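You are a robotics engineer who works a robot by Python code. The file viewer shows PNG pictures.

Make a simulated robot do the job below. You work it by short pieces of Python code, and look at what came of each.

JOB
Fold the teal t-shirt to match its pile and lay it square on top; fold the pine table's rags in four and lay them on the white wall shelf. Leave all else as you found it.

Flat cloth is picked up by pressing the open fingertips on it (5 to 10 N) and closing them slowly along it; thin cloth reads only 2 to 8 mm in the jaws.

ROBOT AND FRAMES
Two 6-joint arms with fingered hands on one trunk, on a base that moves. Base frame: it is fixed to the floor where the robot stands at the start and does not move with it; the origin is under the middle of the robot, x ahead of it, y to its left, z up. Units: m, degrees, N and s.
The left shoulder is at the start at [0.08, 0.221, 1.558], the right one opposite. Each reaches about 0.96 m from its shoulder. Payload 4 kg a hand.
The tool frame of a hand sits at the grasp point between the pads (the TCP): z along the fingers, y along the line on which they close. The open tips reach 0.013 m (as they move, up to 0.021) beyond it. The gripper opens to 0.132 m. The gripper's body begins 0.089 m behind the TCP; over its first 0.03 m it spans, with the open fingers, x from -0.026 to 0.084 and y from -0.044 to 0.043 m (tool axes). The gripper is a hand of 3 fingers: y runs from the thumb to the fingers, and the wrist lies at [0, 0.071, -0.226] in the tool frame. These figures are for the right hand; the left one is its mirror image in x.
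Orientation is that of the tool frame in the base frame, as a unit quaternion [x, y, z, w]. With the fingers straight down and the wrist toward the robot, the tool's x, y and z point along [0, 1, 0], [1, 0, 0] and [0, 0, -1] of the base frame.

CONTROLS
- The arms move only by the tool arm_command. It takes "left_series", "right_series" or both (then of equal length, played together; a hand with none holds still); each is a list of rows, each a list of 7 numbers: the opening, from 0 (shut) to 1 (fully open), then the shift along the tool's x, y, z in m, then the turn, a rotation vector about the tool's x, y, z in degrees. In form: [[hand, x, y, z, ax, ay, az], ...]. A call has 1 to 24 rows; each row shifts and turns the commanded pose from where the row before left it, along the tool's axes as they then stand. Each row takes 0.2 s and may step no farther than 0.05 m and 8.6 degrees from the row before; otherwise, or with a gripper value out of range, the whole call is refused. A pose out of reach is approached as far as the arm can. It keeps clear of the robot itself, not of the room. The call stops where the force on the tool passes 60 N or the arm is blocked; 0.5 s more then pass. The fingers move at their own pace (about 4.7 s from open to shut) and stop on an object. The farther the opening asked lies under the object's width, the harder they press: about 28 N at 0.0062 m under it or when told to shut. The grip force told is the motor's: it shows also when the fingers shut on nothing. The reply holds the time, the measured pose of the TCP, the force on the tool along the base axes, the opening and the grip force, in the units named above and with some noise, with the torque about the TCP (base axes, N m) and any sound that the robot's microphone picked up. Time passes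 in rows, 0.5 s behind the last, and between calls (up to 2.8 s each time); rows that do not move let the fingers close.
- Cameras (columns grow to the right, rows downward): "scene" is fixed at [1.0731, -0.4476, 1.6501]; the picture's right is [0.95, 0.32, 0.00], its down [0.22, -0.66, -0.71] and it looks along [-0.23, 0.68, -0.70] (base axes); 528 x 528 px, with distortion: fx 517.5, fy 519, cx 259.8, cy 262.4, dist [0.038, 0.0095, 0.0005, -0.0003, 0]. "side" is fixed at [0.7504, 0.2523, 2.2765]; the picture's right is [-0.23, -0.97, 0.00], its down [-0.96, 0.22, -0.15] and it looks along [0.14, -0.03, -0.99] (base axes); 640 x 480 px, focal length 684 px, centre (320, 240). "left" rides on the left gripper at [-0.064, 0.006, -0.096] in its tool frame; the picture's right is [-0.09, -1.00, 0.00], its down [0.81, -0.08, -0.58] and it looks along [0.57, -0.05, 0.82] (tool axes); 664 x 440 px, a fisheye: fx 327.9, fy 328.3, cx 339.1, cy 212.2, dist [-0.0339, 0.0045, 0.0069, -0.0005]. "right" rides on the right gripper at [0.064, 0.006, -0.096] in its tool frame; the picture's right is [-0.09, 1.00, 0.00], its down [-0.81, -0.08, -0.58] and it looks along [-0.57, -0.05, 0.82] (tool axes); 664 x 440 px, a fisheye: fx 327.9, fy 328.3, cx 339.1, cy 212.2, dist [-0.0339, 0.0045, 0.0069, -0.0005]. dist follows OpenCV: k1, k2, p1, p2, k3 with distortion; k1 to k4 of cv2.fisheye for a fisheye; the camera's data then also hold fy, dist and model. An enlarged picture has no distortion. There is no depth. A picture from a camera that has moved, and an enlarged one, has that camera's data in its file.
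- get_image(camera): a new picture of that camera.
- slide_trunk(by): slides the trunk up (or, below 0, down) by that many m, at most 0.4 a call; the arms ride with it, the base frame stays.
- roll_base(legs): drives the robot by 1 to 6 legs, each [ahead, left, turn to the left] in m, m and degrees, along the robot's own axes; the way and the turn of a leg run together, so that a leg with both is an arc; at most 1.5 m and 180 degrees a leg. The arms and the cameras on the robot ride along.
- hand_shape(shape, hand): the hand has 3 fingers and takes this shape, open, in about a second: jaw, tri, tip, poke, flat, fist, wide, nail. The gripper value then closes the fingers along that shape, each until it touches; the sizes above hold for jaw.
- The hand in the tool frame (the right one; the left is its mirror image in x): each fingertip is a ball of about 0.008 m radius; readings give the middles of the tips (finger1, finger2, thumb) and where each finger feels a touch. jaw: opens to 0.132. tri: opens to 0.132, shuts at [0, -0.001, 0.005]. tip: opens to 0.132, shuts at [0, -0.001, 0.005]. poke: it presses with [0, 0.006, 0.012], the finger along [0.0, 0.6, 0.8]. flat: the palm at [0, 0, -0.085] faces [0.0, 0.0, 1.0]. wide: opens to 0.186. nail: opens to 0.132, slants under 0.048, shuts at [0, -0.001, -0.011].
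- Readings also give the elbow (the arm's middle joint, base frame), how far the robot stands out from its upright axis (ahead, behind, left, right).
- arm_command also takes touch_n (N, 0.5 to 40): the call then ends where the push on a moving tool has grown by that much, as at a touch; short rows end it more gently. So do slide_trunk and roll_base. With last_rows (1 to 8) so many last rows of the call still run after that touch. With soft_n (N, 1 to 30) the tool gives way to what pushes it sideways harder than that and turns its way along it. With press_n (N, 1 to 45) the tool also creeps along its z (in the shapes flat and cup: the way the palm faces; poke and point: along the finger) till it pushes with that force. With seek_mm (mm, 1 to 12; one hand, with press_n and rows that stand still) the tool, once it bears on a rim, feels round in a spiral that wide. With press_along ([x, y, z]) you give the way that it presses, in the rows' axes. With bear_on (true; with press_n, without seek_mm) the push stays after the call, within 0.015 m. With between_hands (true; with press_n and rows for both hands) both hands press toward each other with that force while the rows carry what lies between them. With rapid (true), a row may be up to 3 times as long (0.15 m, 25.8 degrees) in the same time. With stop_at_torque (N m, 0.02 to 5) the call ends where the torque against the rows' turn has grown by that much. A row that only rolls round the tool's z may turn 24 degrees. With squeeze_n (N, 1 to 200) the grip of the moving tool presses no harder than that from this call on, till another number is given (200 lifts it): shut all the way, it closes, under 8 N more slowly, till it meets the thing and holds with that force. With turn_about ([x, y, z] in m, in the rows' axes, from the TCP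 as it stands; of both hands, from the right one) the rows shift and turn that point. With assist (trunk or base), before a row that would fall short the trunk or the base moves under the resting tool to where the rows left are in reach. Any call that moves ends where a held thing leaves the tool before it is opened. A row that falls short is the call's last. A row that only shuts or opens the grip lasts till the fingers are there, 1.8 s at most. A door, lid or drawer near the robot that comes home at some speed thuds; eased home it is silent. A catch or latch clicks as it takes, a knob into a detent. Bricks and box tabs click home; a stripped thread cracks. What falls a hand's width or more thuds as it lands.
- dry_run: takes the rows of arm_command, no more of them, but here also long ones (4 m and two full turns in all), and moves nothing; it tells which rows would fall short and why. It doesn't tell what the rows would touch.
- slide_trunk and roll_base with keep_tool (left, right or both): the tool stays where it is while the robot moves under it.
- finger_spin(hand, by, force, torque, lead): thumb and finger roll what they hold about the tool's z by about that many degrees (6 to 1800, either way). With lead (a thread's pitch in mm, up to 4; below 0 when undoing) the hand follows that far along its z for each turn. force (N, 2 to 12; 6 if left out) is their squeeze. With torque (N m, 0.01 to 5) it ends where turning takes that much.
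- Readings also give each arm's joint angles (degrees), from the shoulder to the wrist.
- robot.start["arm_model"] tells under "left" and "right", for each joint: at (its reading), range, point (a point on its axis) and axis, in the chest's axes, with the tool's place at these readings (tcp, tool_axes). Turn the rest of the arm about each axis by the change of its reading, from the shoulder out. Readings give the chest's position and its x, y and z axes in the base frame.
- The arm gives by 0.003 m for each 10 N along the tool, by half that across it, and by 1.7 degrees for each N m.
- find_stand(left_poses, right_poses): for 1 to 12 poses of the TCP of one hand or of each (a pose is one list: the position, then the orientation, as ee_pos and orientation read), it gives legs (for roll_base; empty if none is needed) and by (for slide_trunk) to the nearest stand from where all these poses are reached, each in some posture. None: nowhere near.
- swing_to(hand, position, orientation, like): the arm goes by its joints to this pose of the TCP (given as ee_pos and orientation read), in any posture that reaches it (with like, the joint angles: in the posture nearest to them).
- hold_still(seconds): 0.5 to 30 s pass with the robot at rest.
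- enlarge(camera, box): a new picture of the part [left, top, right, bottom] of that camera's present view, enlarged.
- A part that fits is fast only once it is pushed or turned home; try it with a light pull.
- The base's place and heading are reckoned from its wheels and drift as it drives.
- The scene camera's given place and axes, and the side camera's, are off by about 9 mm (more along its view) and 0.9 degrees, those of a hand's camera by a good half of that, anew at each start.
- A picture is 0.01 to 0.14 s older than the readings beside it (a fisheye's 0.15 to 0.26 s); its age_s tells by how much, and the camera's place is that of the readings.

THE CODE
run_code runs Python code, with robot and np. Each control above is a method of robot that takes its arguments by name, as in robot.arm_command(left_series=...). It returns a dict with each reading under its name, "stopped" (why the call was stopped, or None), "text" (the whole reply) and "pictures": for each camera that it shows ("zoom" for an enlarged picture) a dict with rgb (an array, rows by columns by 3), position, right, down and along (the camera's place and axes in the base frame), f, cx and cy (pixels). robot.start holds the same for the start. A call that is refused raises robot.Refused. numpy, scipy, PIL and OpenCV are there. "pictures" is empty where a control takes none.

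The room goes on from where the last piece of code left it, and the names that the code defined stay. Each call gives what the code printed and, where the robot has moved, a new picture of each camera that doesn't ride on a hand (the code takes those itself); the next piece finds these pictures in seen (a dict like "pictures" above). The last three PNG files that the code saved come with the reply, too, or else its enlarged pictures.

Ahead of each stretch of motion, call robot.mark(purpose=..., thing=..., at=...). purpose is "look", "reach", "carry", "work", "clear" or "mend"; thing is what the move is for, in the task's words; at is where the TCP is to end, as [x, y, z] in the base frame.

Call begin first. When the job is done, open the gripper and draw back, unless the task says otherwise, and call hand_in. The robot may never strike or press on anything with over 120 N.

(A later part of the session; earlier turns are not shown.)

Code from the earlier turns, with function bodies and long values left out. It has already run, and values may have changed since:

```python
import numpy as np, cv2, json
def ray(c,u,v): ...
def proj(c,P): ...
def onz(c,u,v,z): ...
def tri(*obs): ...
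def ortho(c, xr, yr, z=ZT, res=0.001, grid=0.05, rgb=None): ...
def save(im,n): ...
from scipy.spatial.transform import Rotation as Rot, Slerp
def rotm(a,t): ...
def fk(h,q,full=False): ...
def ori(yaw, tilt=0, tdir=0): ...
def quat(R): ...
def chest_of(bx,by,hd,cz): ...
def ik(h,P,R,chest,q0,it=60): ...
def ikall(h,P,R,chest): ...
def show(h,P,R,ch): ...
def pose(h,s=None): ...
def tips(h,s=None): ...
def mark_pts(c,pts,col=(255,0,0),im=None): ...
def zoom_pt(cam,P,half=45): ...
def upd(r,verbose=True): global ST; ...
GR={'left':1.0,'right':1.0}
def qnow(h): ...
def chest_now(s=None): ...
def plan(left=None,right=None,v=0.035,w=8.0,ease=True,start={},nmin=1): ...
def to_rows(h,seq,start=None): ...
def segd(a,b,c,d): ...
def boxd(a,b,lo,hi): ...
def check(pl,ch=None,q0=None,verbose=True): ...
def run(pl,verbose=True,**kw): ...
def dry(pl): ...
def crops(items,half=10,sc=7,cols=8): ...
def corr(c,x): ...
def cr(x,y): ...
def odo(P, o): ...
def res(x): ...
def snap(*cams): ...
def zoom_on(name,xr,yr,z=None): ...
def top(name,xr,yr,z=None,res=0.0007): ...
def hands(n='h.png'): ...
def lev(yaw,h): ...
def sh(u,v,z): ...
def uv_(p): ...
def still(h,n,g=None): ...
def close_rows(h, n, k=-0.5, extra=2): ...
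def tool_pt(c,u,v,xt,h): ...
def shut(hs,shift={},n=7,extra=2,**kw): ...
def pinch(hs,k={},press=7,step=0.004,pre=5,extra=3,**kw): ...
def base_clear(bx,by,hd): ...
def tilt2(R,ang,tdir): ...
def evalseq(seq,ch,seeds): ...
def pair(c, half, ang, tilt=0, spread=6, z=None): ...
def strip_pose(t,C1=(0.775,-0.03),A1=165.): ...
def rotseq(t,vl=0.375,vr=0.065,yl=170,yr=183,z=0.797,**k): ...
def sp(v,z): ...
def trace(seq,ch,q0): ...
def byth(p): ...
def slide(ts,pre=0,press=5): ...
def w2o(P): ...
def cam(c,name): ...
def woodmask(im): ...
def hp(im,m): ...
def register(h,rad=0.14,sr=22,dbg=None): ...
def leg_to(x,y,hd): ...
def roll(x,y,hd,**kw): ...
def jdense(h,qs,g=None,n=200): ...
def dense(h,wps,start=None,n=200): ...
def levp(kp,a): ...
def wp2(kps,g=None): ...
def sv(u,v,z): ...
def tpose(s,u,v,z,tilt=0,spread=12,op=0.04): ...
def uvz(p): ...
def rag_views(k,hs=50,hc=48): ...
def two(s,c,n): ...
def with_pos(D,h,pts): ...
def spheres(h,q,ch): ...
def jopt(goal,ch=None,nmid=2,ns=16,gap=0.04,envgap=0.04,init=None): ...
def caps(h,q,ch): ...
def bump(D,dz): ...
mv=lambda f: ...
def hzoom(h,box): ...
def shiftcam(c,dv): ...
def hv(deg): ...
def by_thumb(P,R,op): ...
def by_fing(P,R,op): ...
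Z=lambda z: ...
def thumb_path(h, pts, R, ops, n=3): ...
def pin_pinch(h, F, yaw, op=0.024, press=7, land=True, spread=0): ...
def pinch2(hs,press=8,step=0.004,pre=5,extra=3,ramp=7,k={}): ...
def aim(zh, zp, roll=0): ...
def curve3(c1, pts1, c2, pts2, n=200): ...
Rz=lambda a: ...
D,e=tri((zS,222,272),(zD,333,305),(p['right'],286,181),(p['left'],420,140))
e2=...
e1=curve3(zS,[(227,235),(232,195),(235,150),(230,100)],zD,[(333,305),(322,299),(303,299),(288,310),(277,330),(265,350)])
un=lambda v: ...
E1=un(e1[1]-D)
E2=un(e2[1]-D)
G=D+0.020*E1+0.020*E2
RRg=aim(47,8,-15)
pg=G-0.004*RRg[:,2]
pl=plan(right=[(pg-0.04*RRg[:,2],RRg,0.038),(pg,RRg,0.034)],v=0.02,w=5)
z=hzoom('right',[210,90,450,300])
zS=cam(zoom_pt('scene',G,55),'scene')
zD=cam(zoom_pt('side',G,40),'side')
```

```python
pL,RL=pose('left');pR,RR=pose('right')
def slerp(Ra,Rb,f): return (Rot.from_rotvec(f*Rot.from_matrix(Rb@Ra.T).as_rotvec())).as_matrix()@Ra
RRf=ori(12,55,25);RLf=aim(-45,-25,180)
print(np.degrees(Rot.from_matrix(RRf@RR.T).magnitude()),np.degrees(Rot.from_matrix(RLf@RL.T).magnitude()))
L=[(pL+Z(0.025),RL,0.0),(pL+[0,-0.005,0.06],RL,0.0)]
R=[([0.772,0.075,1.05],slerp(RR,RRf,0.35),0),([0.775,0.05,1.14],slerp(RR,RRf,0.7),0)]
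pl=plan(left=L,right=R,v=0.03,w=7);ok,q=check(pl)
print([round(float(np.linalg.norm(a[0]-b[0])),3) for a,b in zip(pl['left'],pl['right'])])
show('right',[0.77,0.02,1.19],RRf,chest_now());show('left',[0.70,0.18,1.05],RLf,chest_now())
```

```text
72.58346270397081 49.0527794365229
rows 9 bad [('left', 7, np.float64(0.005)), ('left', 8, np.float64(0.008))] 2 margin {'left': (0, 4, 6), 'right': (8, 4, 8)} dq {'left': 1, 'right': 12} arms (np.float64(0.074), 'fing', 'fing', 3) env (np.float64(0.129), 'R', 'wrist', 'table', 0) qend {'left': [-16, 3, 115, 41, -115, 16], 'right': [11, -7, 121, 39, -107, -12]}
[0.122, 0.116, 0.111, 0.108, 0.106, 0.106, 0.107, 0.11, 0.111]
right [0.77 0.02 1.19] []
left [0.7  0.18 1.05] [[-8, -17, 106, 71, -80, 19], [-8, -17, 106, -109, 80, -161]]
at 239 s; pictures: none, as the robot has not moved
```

```python
for t,yw in((65,12),(70,12),(60,25),(65,25)): show('right',[0.77,0.02,1.19],ori(yw,t,yw+8),chest_now())
RRf=ori(15,68,22)
L=[(pL+Z(0.025),slerp(RL,RLf,0.1),0.0),(pL+[0,-0.005,0.06],slerp(RL,RLf,0.25),0.0)]
R=[([0.772,0.075,1.05],slerp(RR,RRf,0.35),0),([0.775,0.05,1.14],slerp(RR,RRf,0.7),0)]
pl=plan(left=L,right=R,v=0.03,w=7);ok,q=check(pl)
```

```text
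right [0.77 0.02 1.19] [[4, -11, 136, 15, -103, -13]]
right [0.77 0.02 1.19] [[5, -14, 136, 17, -95, -15], [5, -14, 136, -163, 95, 165]]
right [0.77 0.02 1.19] [[8, -5, 132, 19, -114, -27], [8, -5, 132, -161, 114, 153]]
right [0.77 0.02 1.19] [[10, -7, 132, 22, -108, -28], [10, -7, 132, -158, 108, 152]]
rows 10 bad [] 0 margin {'left': (5, 4, 4), 'right': (21, 4, 0)} dq {'left': 2, 'right': 11} arms (np.float64(0.073), 'fing', 'fing', 5) env (np.float64(0.126), 'R', 'wrist', 'table', 0) qend {'left': [-14, 0, 116, 49, -109, 22], 'right': [11, -12, 121, 39, -94, -20]}
at 239 s; pictures: none, as the robot has not moved
```

```python
robot.mark(purpose='work',thing='green rag: hang it from its corner',at=[0.775,0.05,1.14])
r=run(pl)
if not r['stopped']:
    pL,RL=pose('left');pR,RR=pose('right')
    robot.mark(purpose='clear',thing='green rag',at=[0.69,0.21,1.10])
    r=upd(robot.arm_command(left_series=still('left',1,0.04/0.132)));GR['left']=0.04/0.132
    print(r['left_fingertips'])
    zS=cam(zoom_pt('scene',[0.76,0.1,1.03],100),'scene');zD=cam(zoom_pt('side',[0.76,0.1,1.05],60),'side');two(zD,zS,'a.png');p=hands('b.png')
```

```text
t 242.4 stopped None
  left [0.7407 0.1553 1.1403] F [0.5, 3.3, -1.0] open 0.0084 ff 28.3 q [-13.9, -0.5, 0.0, 116.2, 48.7, -109.2, 22.4]
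  right [0.7757 0.0493 1.1399] F [1.4, 2.4, -3.2] open 0.0061 ff 27.7 q [11.9, -12.7, 0.0, 121.7, 39.8, -94.5, -19.9]
  >> ["left joints allow a turn about the tool's z of: [190.0, -140.0]", "right joints allow a turn about the tool's z of: [200.0, -130.0]"]
t 243.6 stopped None
  left [0.7406 0.1556 1.1407] F [0.8, 3.3, -1.1] open 0.0407 ff 0.0 q [-13.9, -0.5, 0.0, 116.3, 48.7, -109.3, 22.4]
  right [0.7758 0.0491 1.1398] F [1.0, 2.2, -3.1] open 0.0061 ff 28.1 q [11.9, -12.7, 0.0, 121.7, 39.8, -94.6, -20.0]
[[-0.0118, 0.028, 0.0044], [0.0122, 0.027, 0.0056], [0.0009, -0.0301, 0.0045]]
at 246 s; pictures: scene, side, a.png, b.png
```

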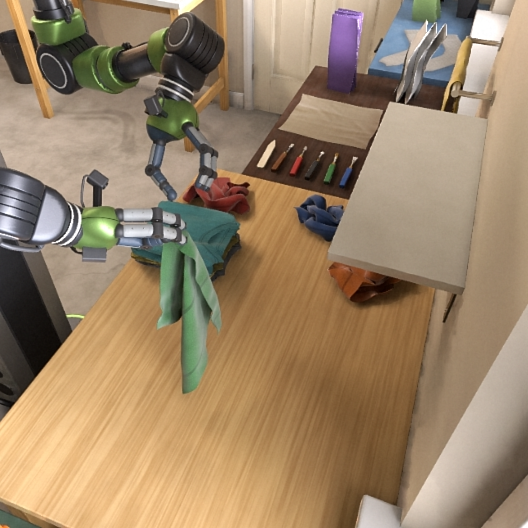

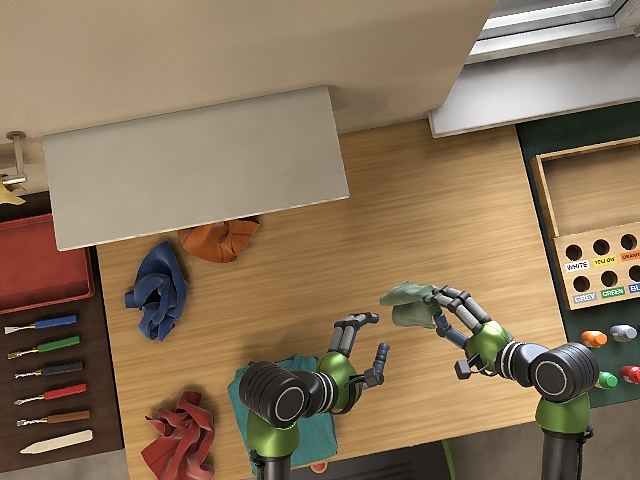

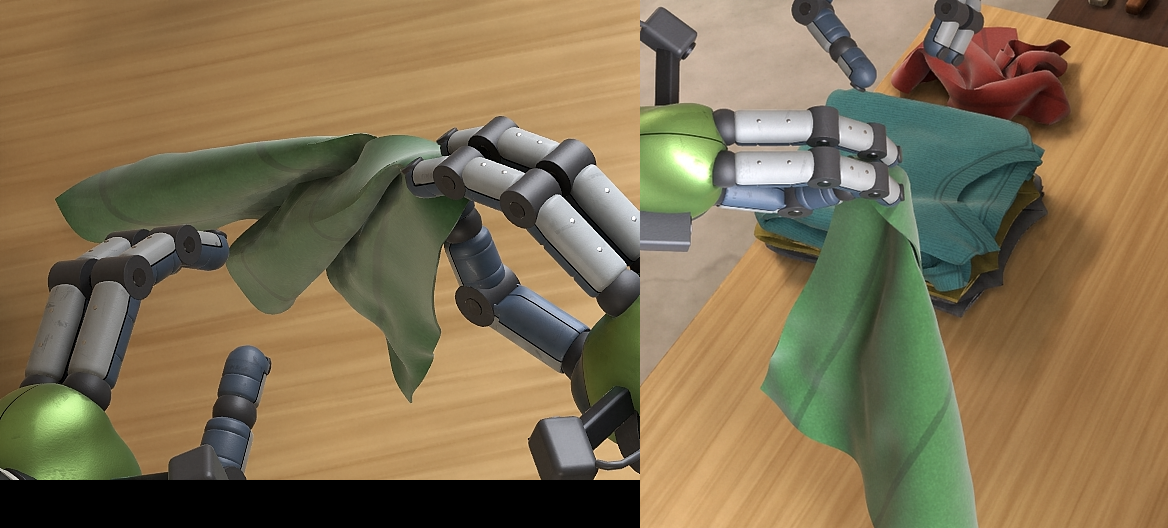

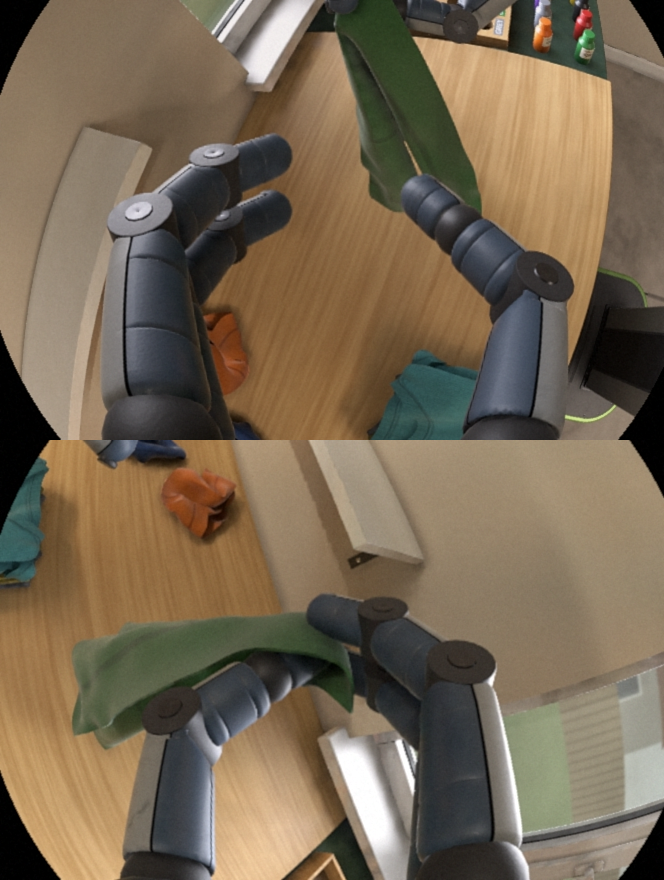

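```python
r=upd(robot.hold_still(seconds=1.5),False)
zS=cam(zoom_pt('scene',[0.78,0.05,0.96],105),'scene');zD=cam(zoom_pt('side',[0.76,0.06,1.0],55),'side');two(zD,zS,'a.png');p=hands('b.png')
```

```text
at 252 s; pictures: scene, side, a.png, b.png
```

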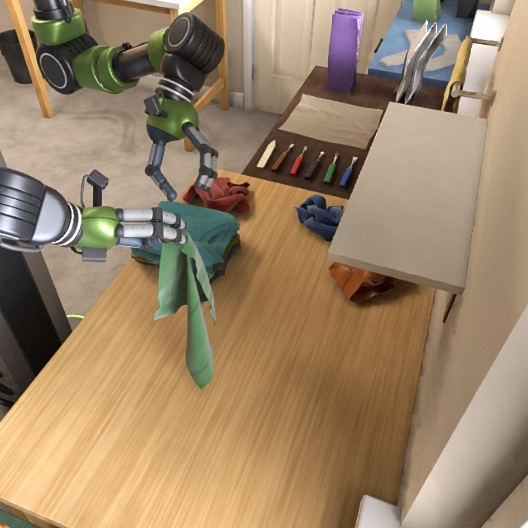

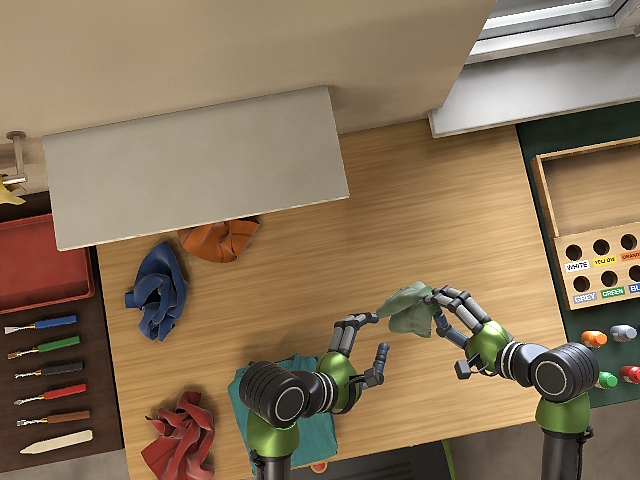

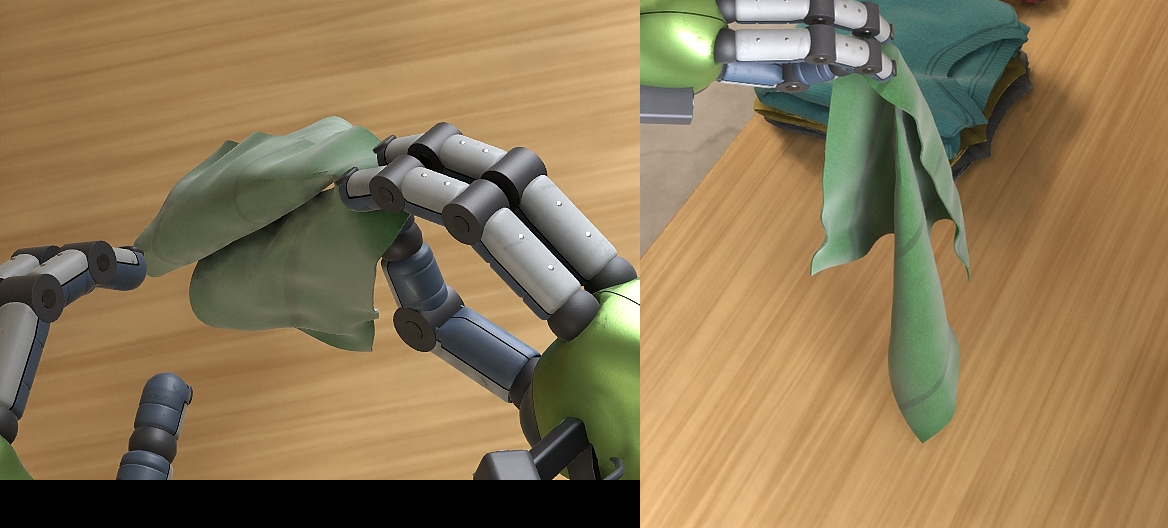

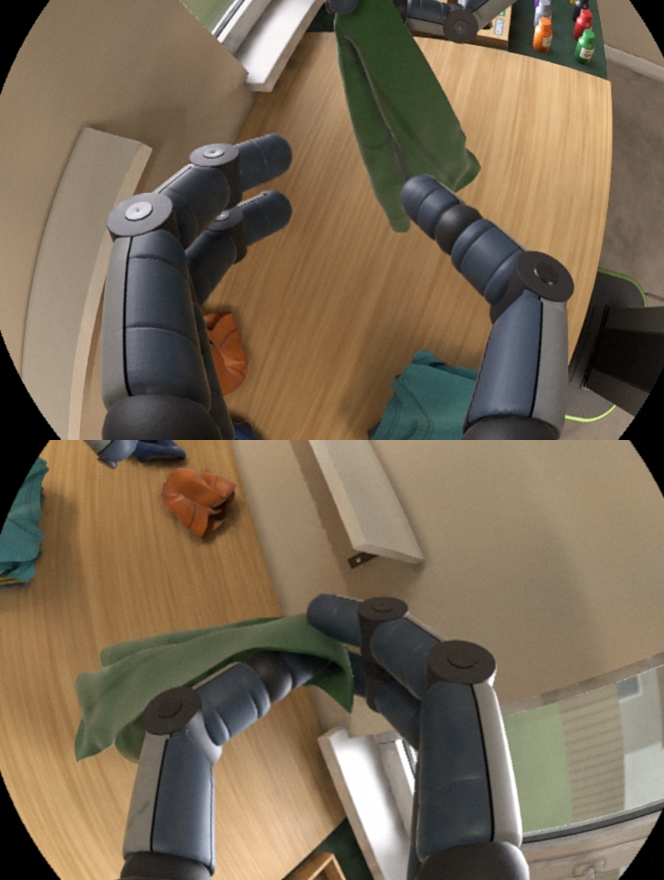

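```python
ims=[]
for i in range(4):
    rr=robot.enlarge(camera='scene',box=[130,210,250,400]);ims.append(rr['pictures']['zoom']['rgb'][:,90:440]);print(rr.get('time_s'),rr['pictures']['zoom'].get('age_s'))
    upd(robot.hold_still(seconds=0.5),False)
save(np.hstack(ims),'a.png')
```

```text
None 0.069
None 0.08
None 0.091
None 0.068
at 254 s; pictures: scene, side, a.png
```

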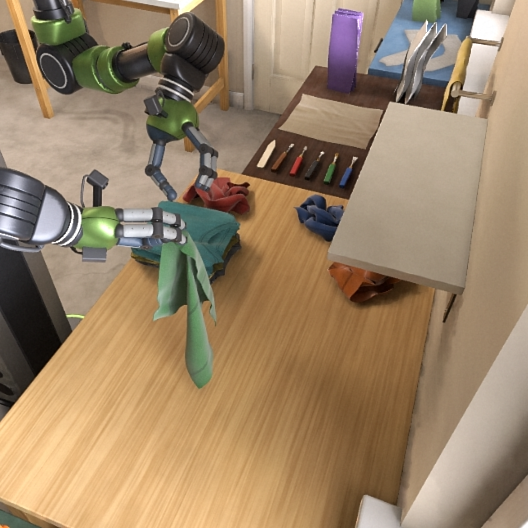

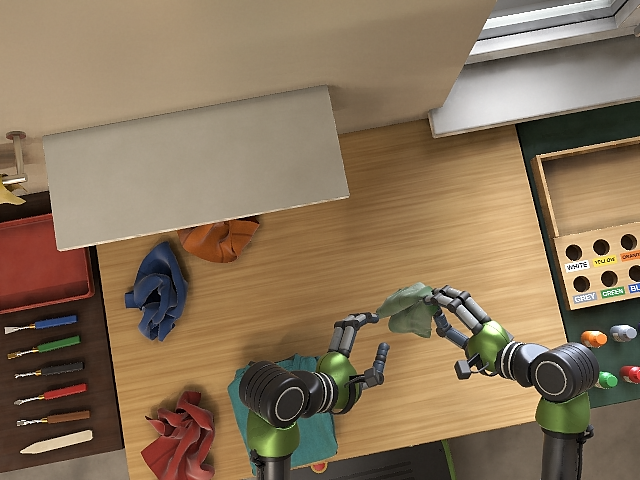

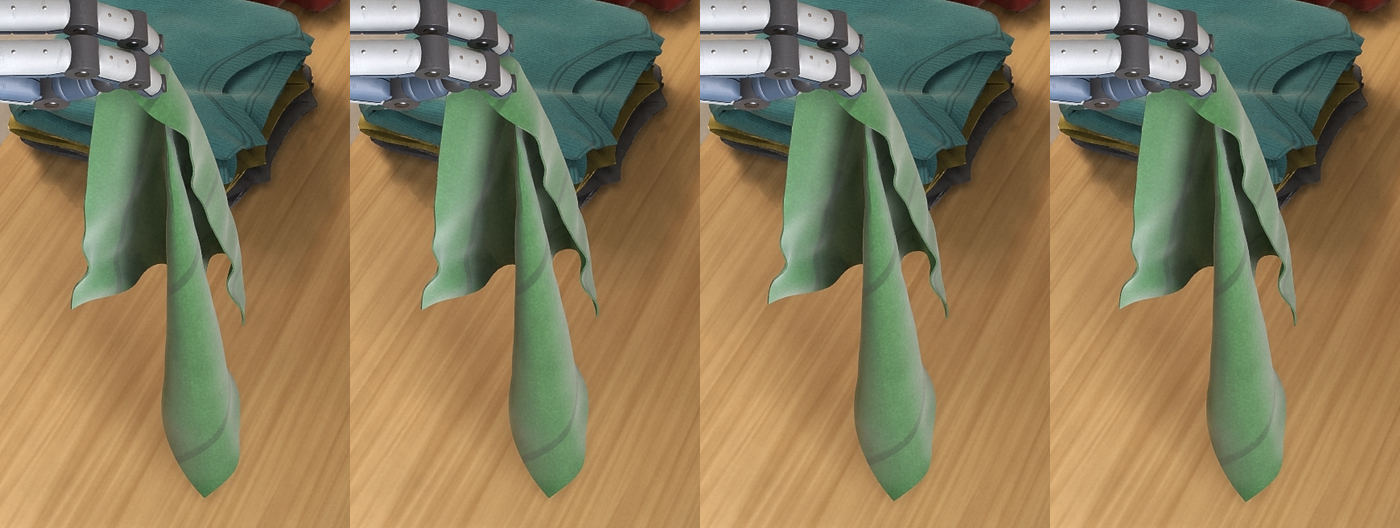

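```python
zS=cam(robot.enlarge(camera='scene',box=[130,230,250,350])['pictures']['zoom'],'scene');zD=cam(robot.enlarge(camera='side',box=[370,270,460,350])['pictures']['zoom'],'side')
zL=hzoom('left',[330,60,520,250]);zR=hzoom('right',[50,160,230,340])
two(zD,zS,'a.png');save(np.hstack([zL['rgb'],zR['rgb']]),'b.png')
```

```text
at 254 s; pictures: a.png, b.png
```

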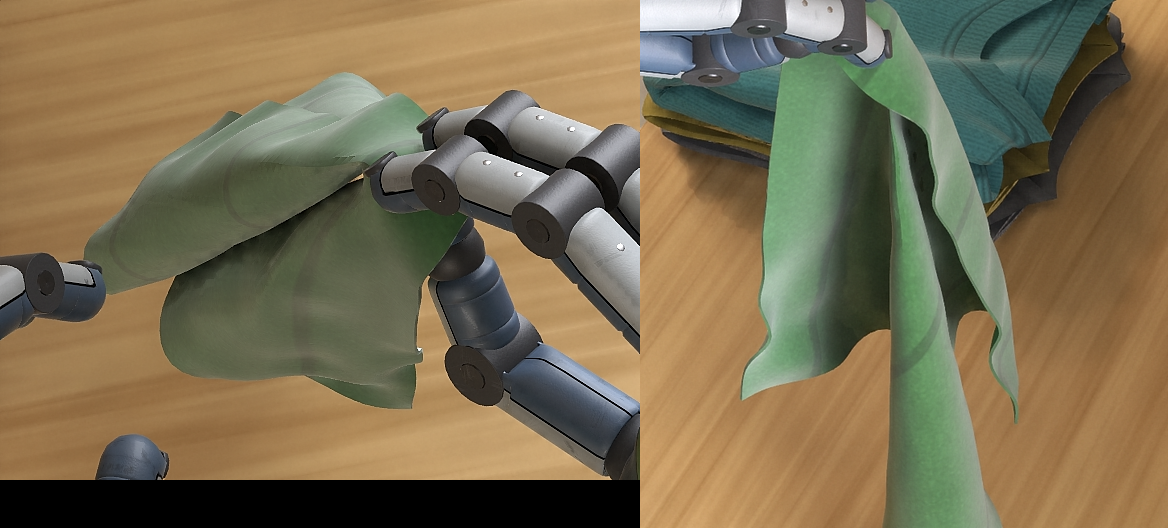

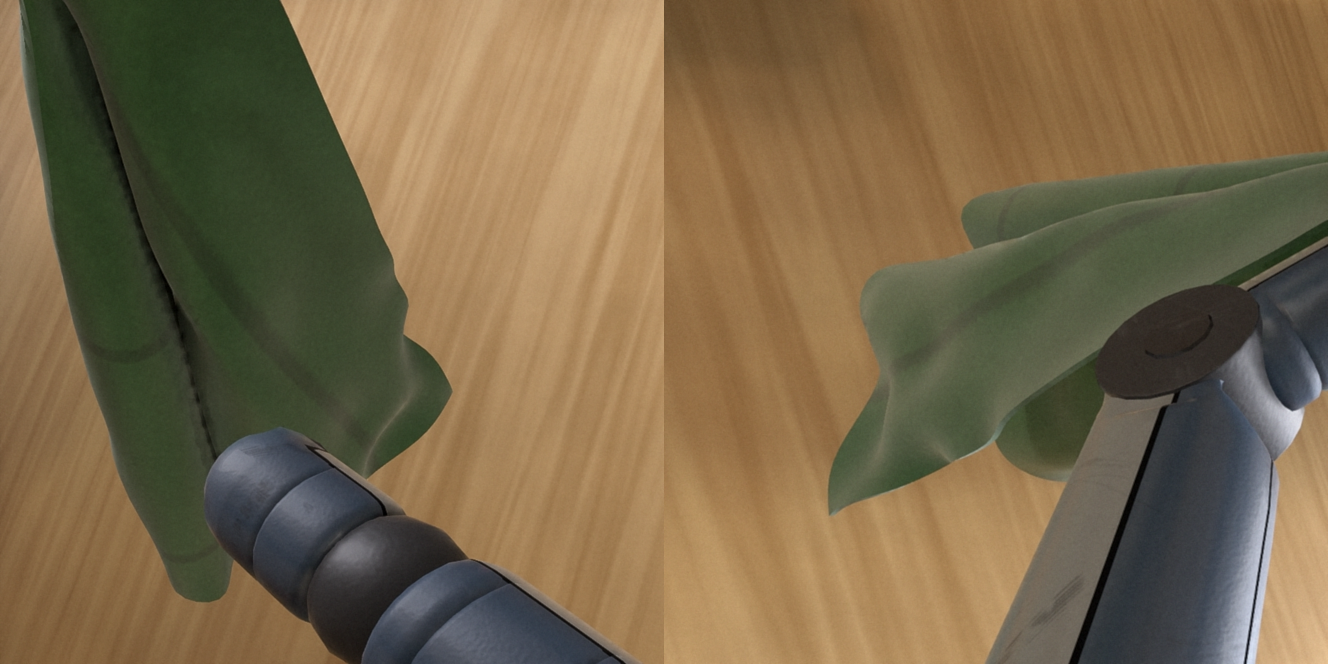

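```python
B,e=tri((zS,103,399),(zD,411,409),(zL,452,391),(zR,166,516));print('B',B,e)
e2=curve3(zS,[(125,388),(160,380),(195,368),(220,340),(245,330)],zD,[(411,409),(370,403),(335,392),(305,377),(240,378),(190,372),(165,350),(161,315),(175,277)])
print('C',tri((zS,377,422),(zD,235,112)),tri((zS,377,422),(zD,270,100)))
sc=snap('scene')['scene'];print('A',tri((sc,201,388),(zD,100,294)))
print(tips('right'))
```

```text
B [0.7108 0.0332 0.9256] [0.0026, 0.0015, 0.0011, 0.0032]
(125, 388) [366. 402.] [0.7155 0.0474 0.9193] 0.0
(160, 380) [319. 384.] [0.7243 0.0602 0.9131] 0.0
(195, 368) [256. 378.] [0.7305 0.0783 0.9023] 0.0
(220, 340) [209. 374.] [0.7351 0.0936 0.9053] 0.0001
(245, 330) [175. 359.] [0.7424 0.1032 0.904 ] 0.0001
C (array([0.8178, 0.0669, 0.9165]), [0.0012, 0.0012]) (array([0.8203, 0.0574, 0.9291]), [0.0032, 0.0032])
A (array([0.7649, 0.0944, 0.6358]), [0.0068, 0.0068])
[[0.7751 0.0582 1.1484]
 [0.7849 0.039  1.1384]
 [0.7739 0.0501 1.1377]]
at 254 s; pictures: none, as the robot has not moved
```

```python
def hp_(R): return np.round([np.degrees(np.arctan2(R[1,2],R[0,2])),np.degrees(np.arcsin(R[2,2]))]),R[:,1].round(2)
pL,RL=pose('left');pR,RR=pose('right');print(hp_(RL),hp_(RR))
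th=-55;pRn=np.array([0.80,0.02,1.17]);RRn=Rz(th)@RR
Bp=pRn+Rz(th)@(B-pR);RLn=aim(8,-3,180);pLn=Bp-0.065*RLn[:,2]+Z(0.015);print(Bp,pLn)
pl=plan(left=[([0.68,0.16,1.06],slerp(RL,RLn,0.5),0.04),(pLn,RLn,0.04)],right=[((pR+pRn)/2,slerp(RR,RRn,0.6),0),(pRn,RRn,0)],v=0.025,w=6);ok,q=check(pl)
```

```text
(array([-55., -35.]), array([0.87, 0.27, 0.41])) (array([ 34., -16.]), array([ 0.48, -0.28,  0.83]))
[0.7497 0.0641 0.9557] [0.6854 0.055  0.9741]
rows 16 bad [] 0 margin {'left': (9, 4, 0), 'right': (18, 2, 6)} dq {'left': 41, 'right': 7} arms (np.float64(0.08), 'fing', 'fing', 0) env (np.float64(0.132), 'L', 'wrist', 'pile', 13) qend {'left': [-71, 3, 57, 61, 46, 43], 'right': [-19, -14, 128, -8, -73, 57]}
at 254 s; pictures: none, as the robot has not moved
```

```python
pRn=np.array([0.79,0.02,1.17]);RRn=ori(-58,25,-5)
RLn=aim(-32,-8,180);pLn=np.array([0.675,0.125,0.99])
pl=plan(left=[([0.695,0.16,1.07],slerp(RL,RLn,0.5),0.04),(pLn,RLn,0.04)],right=[((pR+pRn)/2,slerp(RR,RRn,0.55),0),(pRn,RRn,0)],v=0.022,w=6);ok,q=check(pl)
```

```text
rows 15 bad [('right', 10, np.float64(0.015)), ('right', 11, np.float64(0.029)), ('right', 12, np.float64(0.042)), ('right', 13, np.float64(0.051))] 5 margin {'left': (7, 4, 0), 'right': (0, 4, 9)} dq {'left': 9, 'right': 8} arms (np.float64(0.08), 'fing', 'fing', 0) env (np.float64(0.111), 'L', 'wrist', 'pile', 14) qend {'left': [-31, -19, 85, 107, -43, -24], 'right': [0, 10, 121, 38, -115, 74]}
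at 254 s; pictures: none, as the robot has not moved
```

```python
for yw,t,td in((-58,40,-5),(-65,35,0),(-75,30,0),(-70,40,-10),(-60,45,-15)):
    print(yw,t,td,end=' ');show('right',pRn,ori(yw,t,td),chest_now())
```

```text
-58 40 -5 right [0.79 0.02 1.17] [[-1, 0, 128, 31, -109, 63], [-1, 0, 128, -149, 109, -117]]
-65 35 0 right [0.79 0.02 1.17] [[2, 2, 126, 39, -110, 71], [2, 2, 126, -141, 110, -109]]
-75 30 0 right [0.79 0.02 1.17] [[3, 4, 125, 42, -108, 82], [3, 4, 125, -138, 108, -98]]
-70 40 -10 right [0.79 0.02 1.17] [[-2, -1, 129, 30, -102, 73], [-2, -1, 129, -150, 102, -107]]
-60 45 -15 right [0.79 0.02 1.17] [[-6, -2, 130, 21, -104, 64], [-6, -2, 130, -159, 104, -116]]
at 254 s; pictures: none, as the robot has not moved
```

```python
RRn=ori(-65,38,-5)
pl=plan(left=[([0.695,0.16,1.07],slerp(RL,RLn,0.5),0.04),(pLn,RLn,0.04)],right=[((pR+pRn)/2,slerp(RR,RRn,0.55),0),(pRn,RRn,0)],v=0.022,w=6);ok,q=check(pl)
if ok:
    robot.mark(purpose='reach',thing='second corner of the green rag',at=pLn.tolist())
    r=run(pl);upd(robot.hold_still(seconds=1.0),False)
    zS=cam(zoom_pt('scene',[0.76,0.05,0.99],70),'scene');zD=cam(zoom_pt('side',[0.76,0.05,1.0],50),'side');two(zD,zS,'a.png');p=hands('b.png')
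```

```text
rows 14 bad [] 0 margin {'left': (8, 4, 0), 'right': (8, 4, 13)} dq {'left': 10, 'right': 8} arms (np.float64(0.08), 'fing', 'fing', 0) env (np.float64(0.111), 'L', 'wrist', 'pile', 13) qend {'left': [-31, -19, 85, 107, -43, -24], 'right': [0, 0, 128, 34, -107, 70]}
t 257.7 stopped None
  left [0.6754 0.1252 0.99  ] F [1.0, 4.2, -0.8] open 0.0403 ff 0.1 q [-31.6, -19.6, 0.0, 85.6, 108.4, -42.6, -24.2]
  right [0.7895 0.0205 1.1702] F [0.9, -0.1, -1.4] open 0.0057 ff 28.1 q [-0.1, -0.1, 0.0, 128.8, 33.9, -107.0, 69.8]
  >> ["left joints allow a turn about the tool's z of: [270.0, -50.0]", "right joints allow a turn about the tool's z of: [100.0, -10.0]"]
at 261 s; pictures: scene, side, a.png, b.png
```

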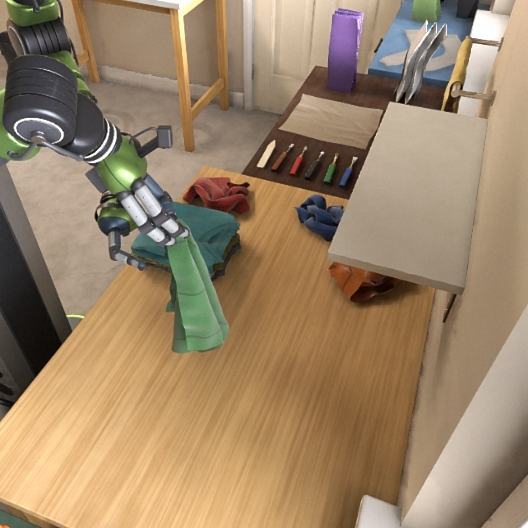

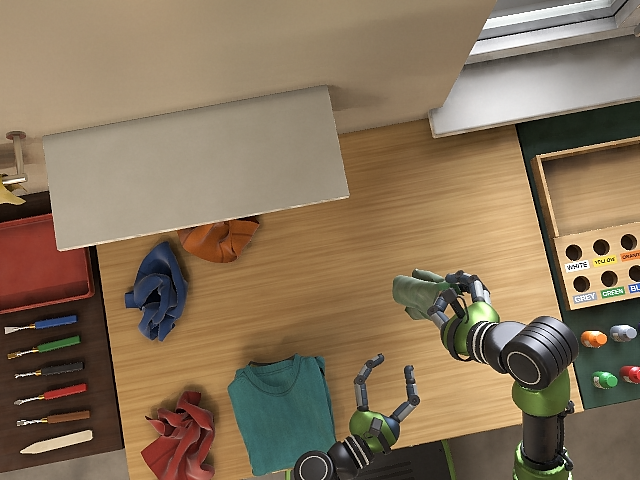

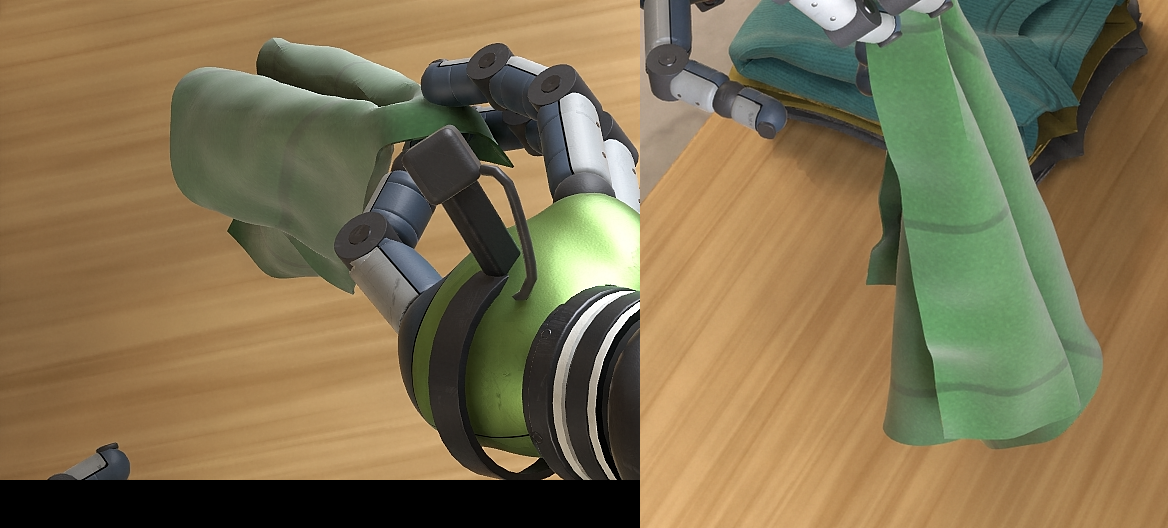

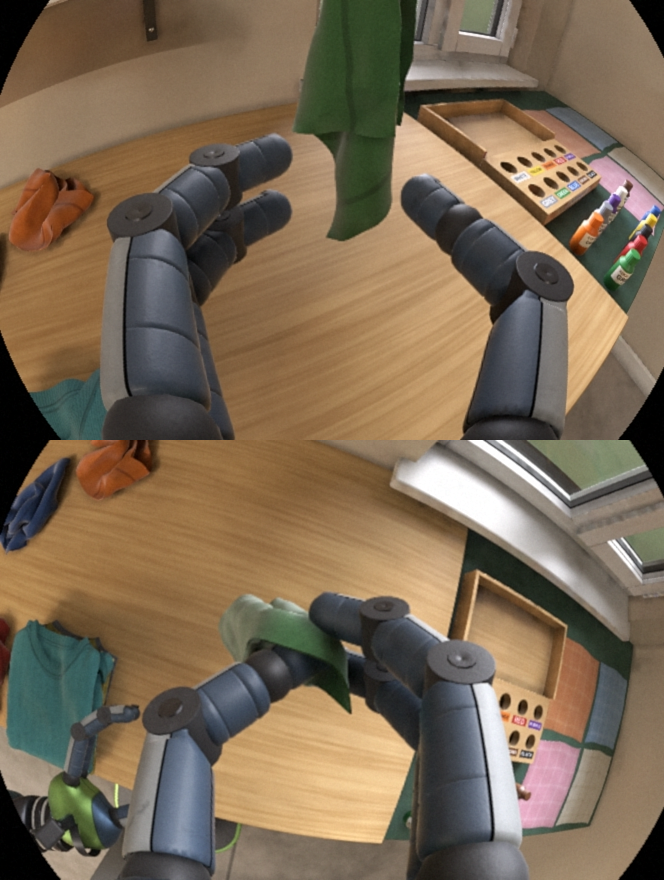

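```python
zL=hzoom('left',[260,20,460,250]);save(zL['rgb'],'b.png')
zS=cam(robot.enlarge(camera='scene',box=[150,270,240,360])['pictures']['zoom'],'scene');zD=cam(robot.enlarge(camera='side',box=[380,260,460,330])['pictures']['zoom'],'side');two(zD,zS,'a.png')
```

```text
at 261 s; pictures: b.png, a.png
```

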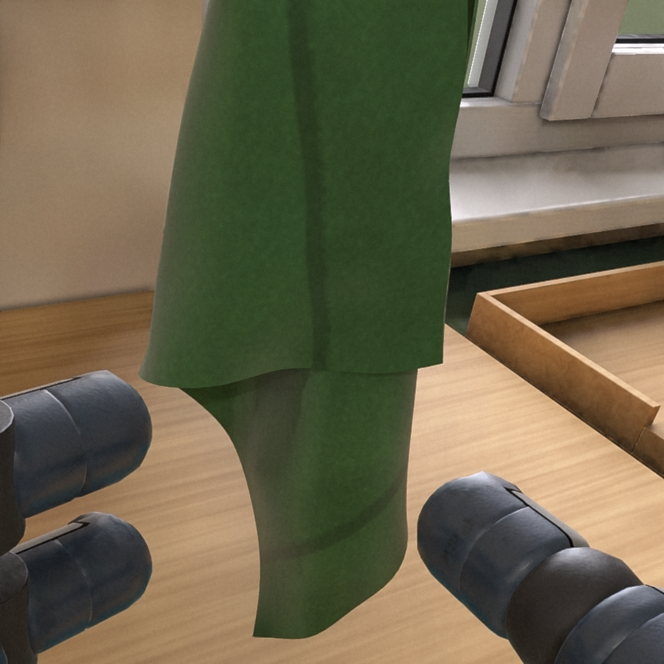

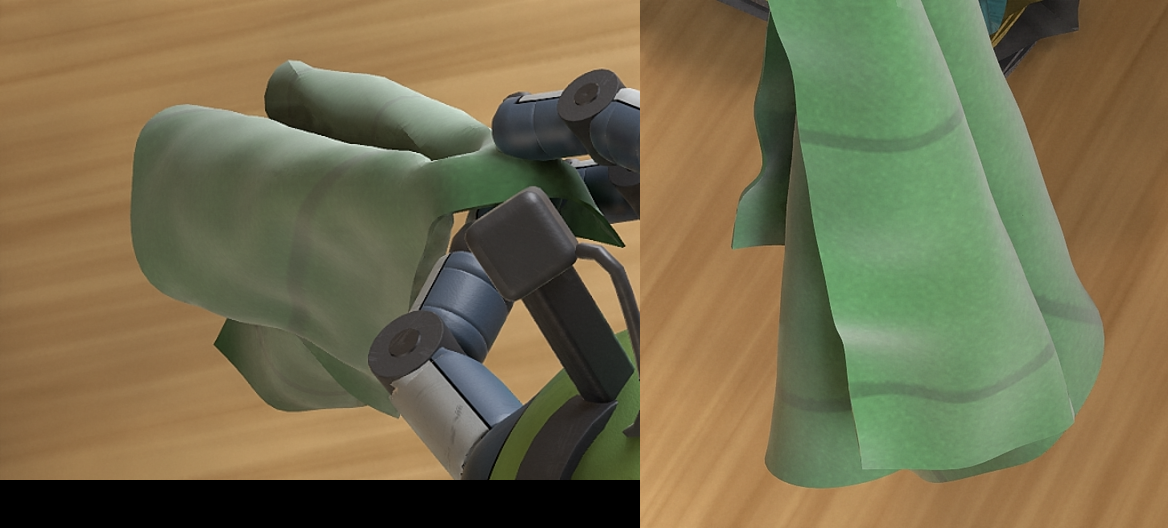

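```python
B,e=tri((zS,92,248),(zD,399,417),(zL,443,364));print('B',B,e)
e2=curve3(zL,[(400,369),(360,371),(320,368),(280,371),(230,384),(180,387),(142,377)],zD,[(399,417),(355,393),(322,365),(295,335),(230,319),(190,303),(150,280),(133,245),(133,170)])
print('A',tri((zL,254,636),(zD,215,345)))
print('C',tri((zS,222,469),(zD,470,210)))
e1=curve3(zS,[(96,205),(118,175),(117,110),(125,50)],zL,[(443,364),(447,290),(451,230),(448,180),(460,100),(470,30)])
```

```text
B [0.7427 0.0308 0.9662] [0.0012, 0.0002, 0.0011]
(400, 369) [365. 399.] [0.7495 0.038  0.9624] 0.0001
(360, 371) [333. 374.] [0.758  0.0446 0.9587] 0.0
(320, 368) [302. 342.] [0.7685 0.0505 0.9553] 0.0001
(280, 371) [263. 327.] [0.7751 0.0597 0.9528] 0.0001
(230, 384) [211. 311.] [0.7825 0.072  0.9472] 0.0001
(180, 387) [162. 287.] [0.7923 0.0833 0.9434] 0.0001
(142, 377) [133. 217.] [0.8138 0.0859 0.9358] 0.0
A (array([0.7745, 0.0584, 0.838 ]), [0.0002, 0.0002])
C (array([ 0.797 , -0.0076,  0.9329]), [0.0026, 0.0026])
(96, 205) [448. 268.] [0.7488 0.0299 0.9897] 0.0
(118, 175) [450. 164.] [0.7599 0.0266 1.0109] 0.0
(117, 110) [470.  33.] [0.7622 0.028  1.0376] 0.0001
(125, 50) [470.  32.] [0.7535 0.0424 1.041 ] 0.0046
at 261 s; pictures: none, as the robot has not moved
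```

```python
pL,RL=pose('left');pR,RR=pose('right')
th=-60;pRn=np.array([0.78,0.03,1.17]);RRn=Rz(th)@RR
E1=Rz(th)@un(e1[0]-B);E2=Rz(th)@un(e2[2]-B);Bp=pRn+Rz(th)@(B-pR);G=Bp+0.02*E1+0.02*E2
RLn=aim(-24,-3,180);pLn=G-0.07*RLn[:,2];print(Bp,G,pLn,E1,E2)
pl=plan(left=[(pLn,RLn,0.028)],right=[(pRn,RRn,0)],v=0.022,w=6);ok,q=check(pl)
RLg=aim(-24,0,180);print(ik('left',G,RLg,chest_now(),q['left']))
```

```text
[0.7656 0.0759 0.9661] [0.785  0.064  0.9791] [0.7211 0.0924 0.9828] [ 0.0937 -0.2344  0.9676] [ 0.8749 -0.3644 -0.3189]
rows 12 bad [] 0 margin {'left': (32, 3, 11), 'right': (10, 4, 0)} dq {'left': 3, 'right': 6} arms (np.float64(0.172), 'fing', 'fing', 11) env (np.float64(0.089), 'L', 'wrist', 'pile', 11) qend {'left': [-39, -10, 72, 132, -35, -47], 'right': [-22, 5, 123, -11, -92, 131]}
(array([-35.7293,   2.4122,  56.3477, 134.1035, -41.0061, -52.0337]), np.float64(5.61080541752725e-06))
at 261 s; pictures: none, as the robot has not moved
```

```python
robot.mark(purpose='reach',thing='second corner of the green rag',at=pLn.tolist())
r=run(pl);upd(robot.hold_still(seconds=1.0),False)
zS=cam(zoom_pt('scene',G+Z(0.01),50),'scene');zD=cam(zoom_pt('side',G,42),'side');two(zD,zS,'a.png');zL=hzoom('left',[230,40,470,280]);save(zL['rgb'],'b.png')
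```

```text
t 263.5 stopped None
  left [0.7206 0.0924 0.9825] F [0.9, 4.8, -2.1] open 0.0274 ff 0.1 q [-39.1, -10.5, 0.0, 73.3, 131.6, -34.6, -46.3]
  right [0.7797 0.0308 1.1701] F [-0.1, -1.5, -1.0] open 0.0053 ff 27.8 q [-22.4, 4.3, 0.0, 123.7, -11.2, -92.8, 131.5]
  >> ["left joints allow a turn about the tool's z of: [30.0, -30.0]", "right joints allow a turn about the tool's z of: [40.0, -30.0]"]
at 265 s; pictures: scene, side, a.png, b.png
```

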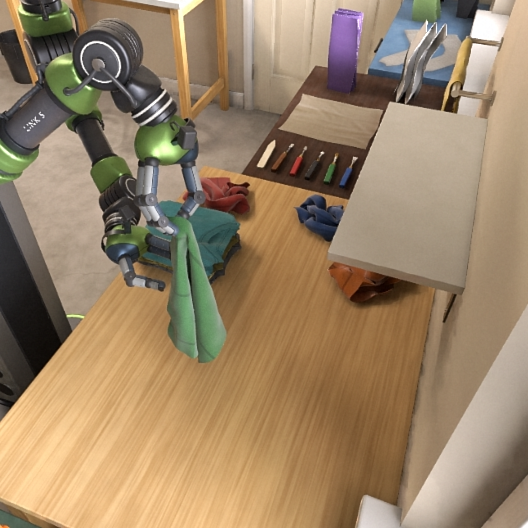

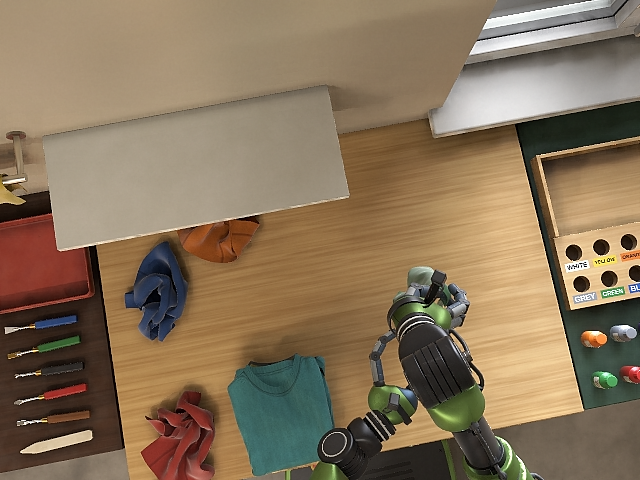

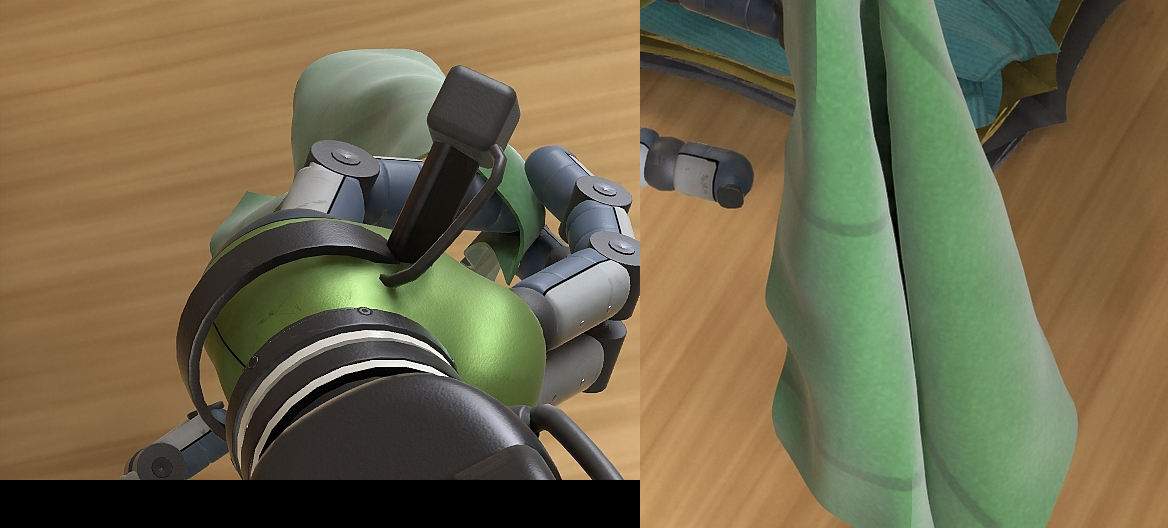

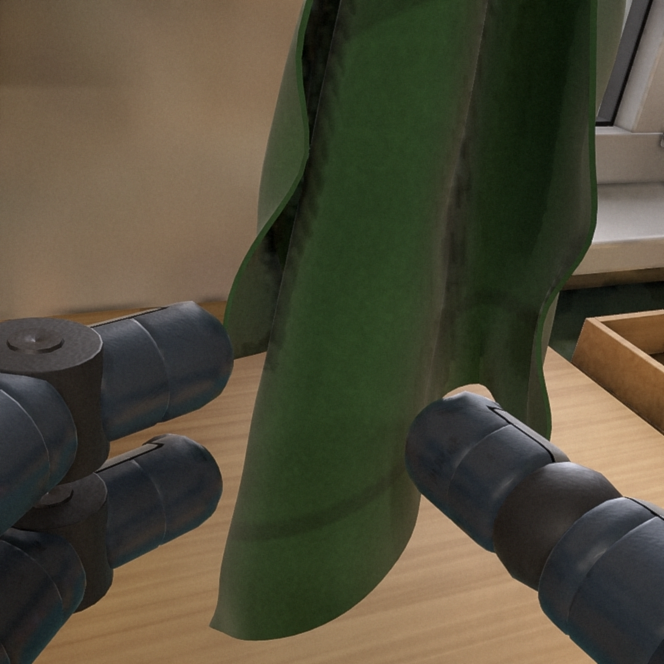

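```python
print(proj(zL,[Bp,Bp+0.024*E1,Bp+0.02*E2,G]))
pL,RL=pose('left')
def on_plane(c,u,v,P,n):
    o,d=ray(c,u,v);return o+d*((np.array(P)-o)@n)/(d@n)
n_=hv(-24)
for uv in[(226,325),(232,290),(260,235),(300,175),(302,50),(270,345)]: 
    X=on_plane(zL,*uv,Bp,n_);print(uv,X,RL.T@(X-pL))
print(tri((zL,212,627),(zD,246,192)))
```

```text
[[289.7926 390.846 ]
 [320.6743 281.7307]
 [286.1876 372.3828]
 [308.6987 291.2522]]
(226, 325) [0.7714 0.0888 0.9804] [-0.0006  0.0179  0.0479]
(232, 290) [0.771 0.088 0.988] [-0.0082  0.017   0.0475]
(260, 235) [0.769  0.0836 0.9993] [-0.0195  0.0122  0.0469]
(300, 175) [0.7664 0.0777 1.0108] [-0.031   0.0058  0.0463]
(302, 50) [0.767  0.0791 1.0303] [-0.0505  0.0073  0.0452]
(270, 345) [0.7676 0.0805 0.9767] [0.0031 0.0088 0.0481]
(array([0.8165, 0.0664, 0.8335]), [0.0062, 0.0062])
at 265 s; pictures: none, as the robot has not moved
```

```python
RLg=aim(-22,3,180);ln=hv(66)
g1=pL+0.025*n_+0.020*ln+Z(0.001);g2=pL+0.063*n_+0.022*ln+Z(0.003)
pl=plan(left=[(g1,slerp(RL,RLg,0.6),0.028),(g2,RLg,0.027)],v=0.016,w=5);ok,q=check(pl)
robot.mark(purpose='reach',thing='second corner of the green rag',at=g2.tolist())
r=run(pl);zL=hzoom('left',[230,60,470,300]);save(zL['rgb'],'b.png')
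zS=cam(zoom_pt('scene',g2,50),'scene');zD=cam(zoom_pt('side',g2,42),'side');two(zD,zS,'a.png')
```

```text
rows 6 bad [] 0 margin {'left': (27, 3, 5)} dq {'left': 3} arms (np.float64(0.145), 'cam', 'fing', 5) env (np.float64(0.071), 'L', 'wrist', 'pile', 4) qend {'left': [-34, 1, 57, 137, -44, -56]}
t 266.8 stopped None
  left [0.7877 0.0868 0.9861] F [2.0, 4.8, -3.3] open 0.027 ff 0.0 q [-34.2, 0.5, 0.0, 57.8, 137.6, -42.9, -57.0]
  right [0.78   0.0302 1.1694] F [-0.1, -1.3, -1.0] open 0.0053 ff 28.5 q [-22.4, 4.2, 0.0, 123.6, -11.1, -92.7, 131.5]
  >> ["left joints allow a turn about the tool's z of: [40.0, -40.0]"]
at 268 s; pictures: scene, side, b.png, a.png
```

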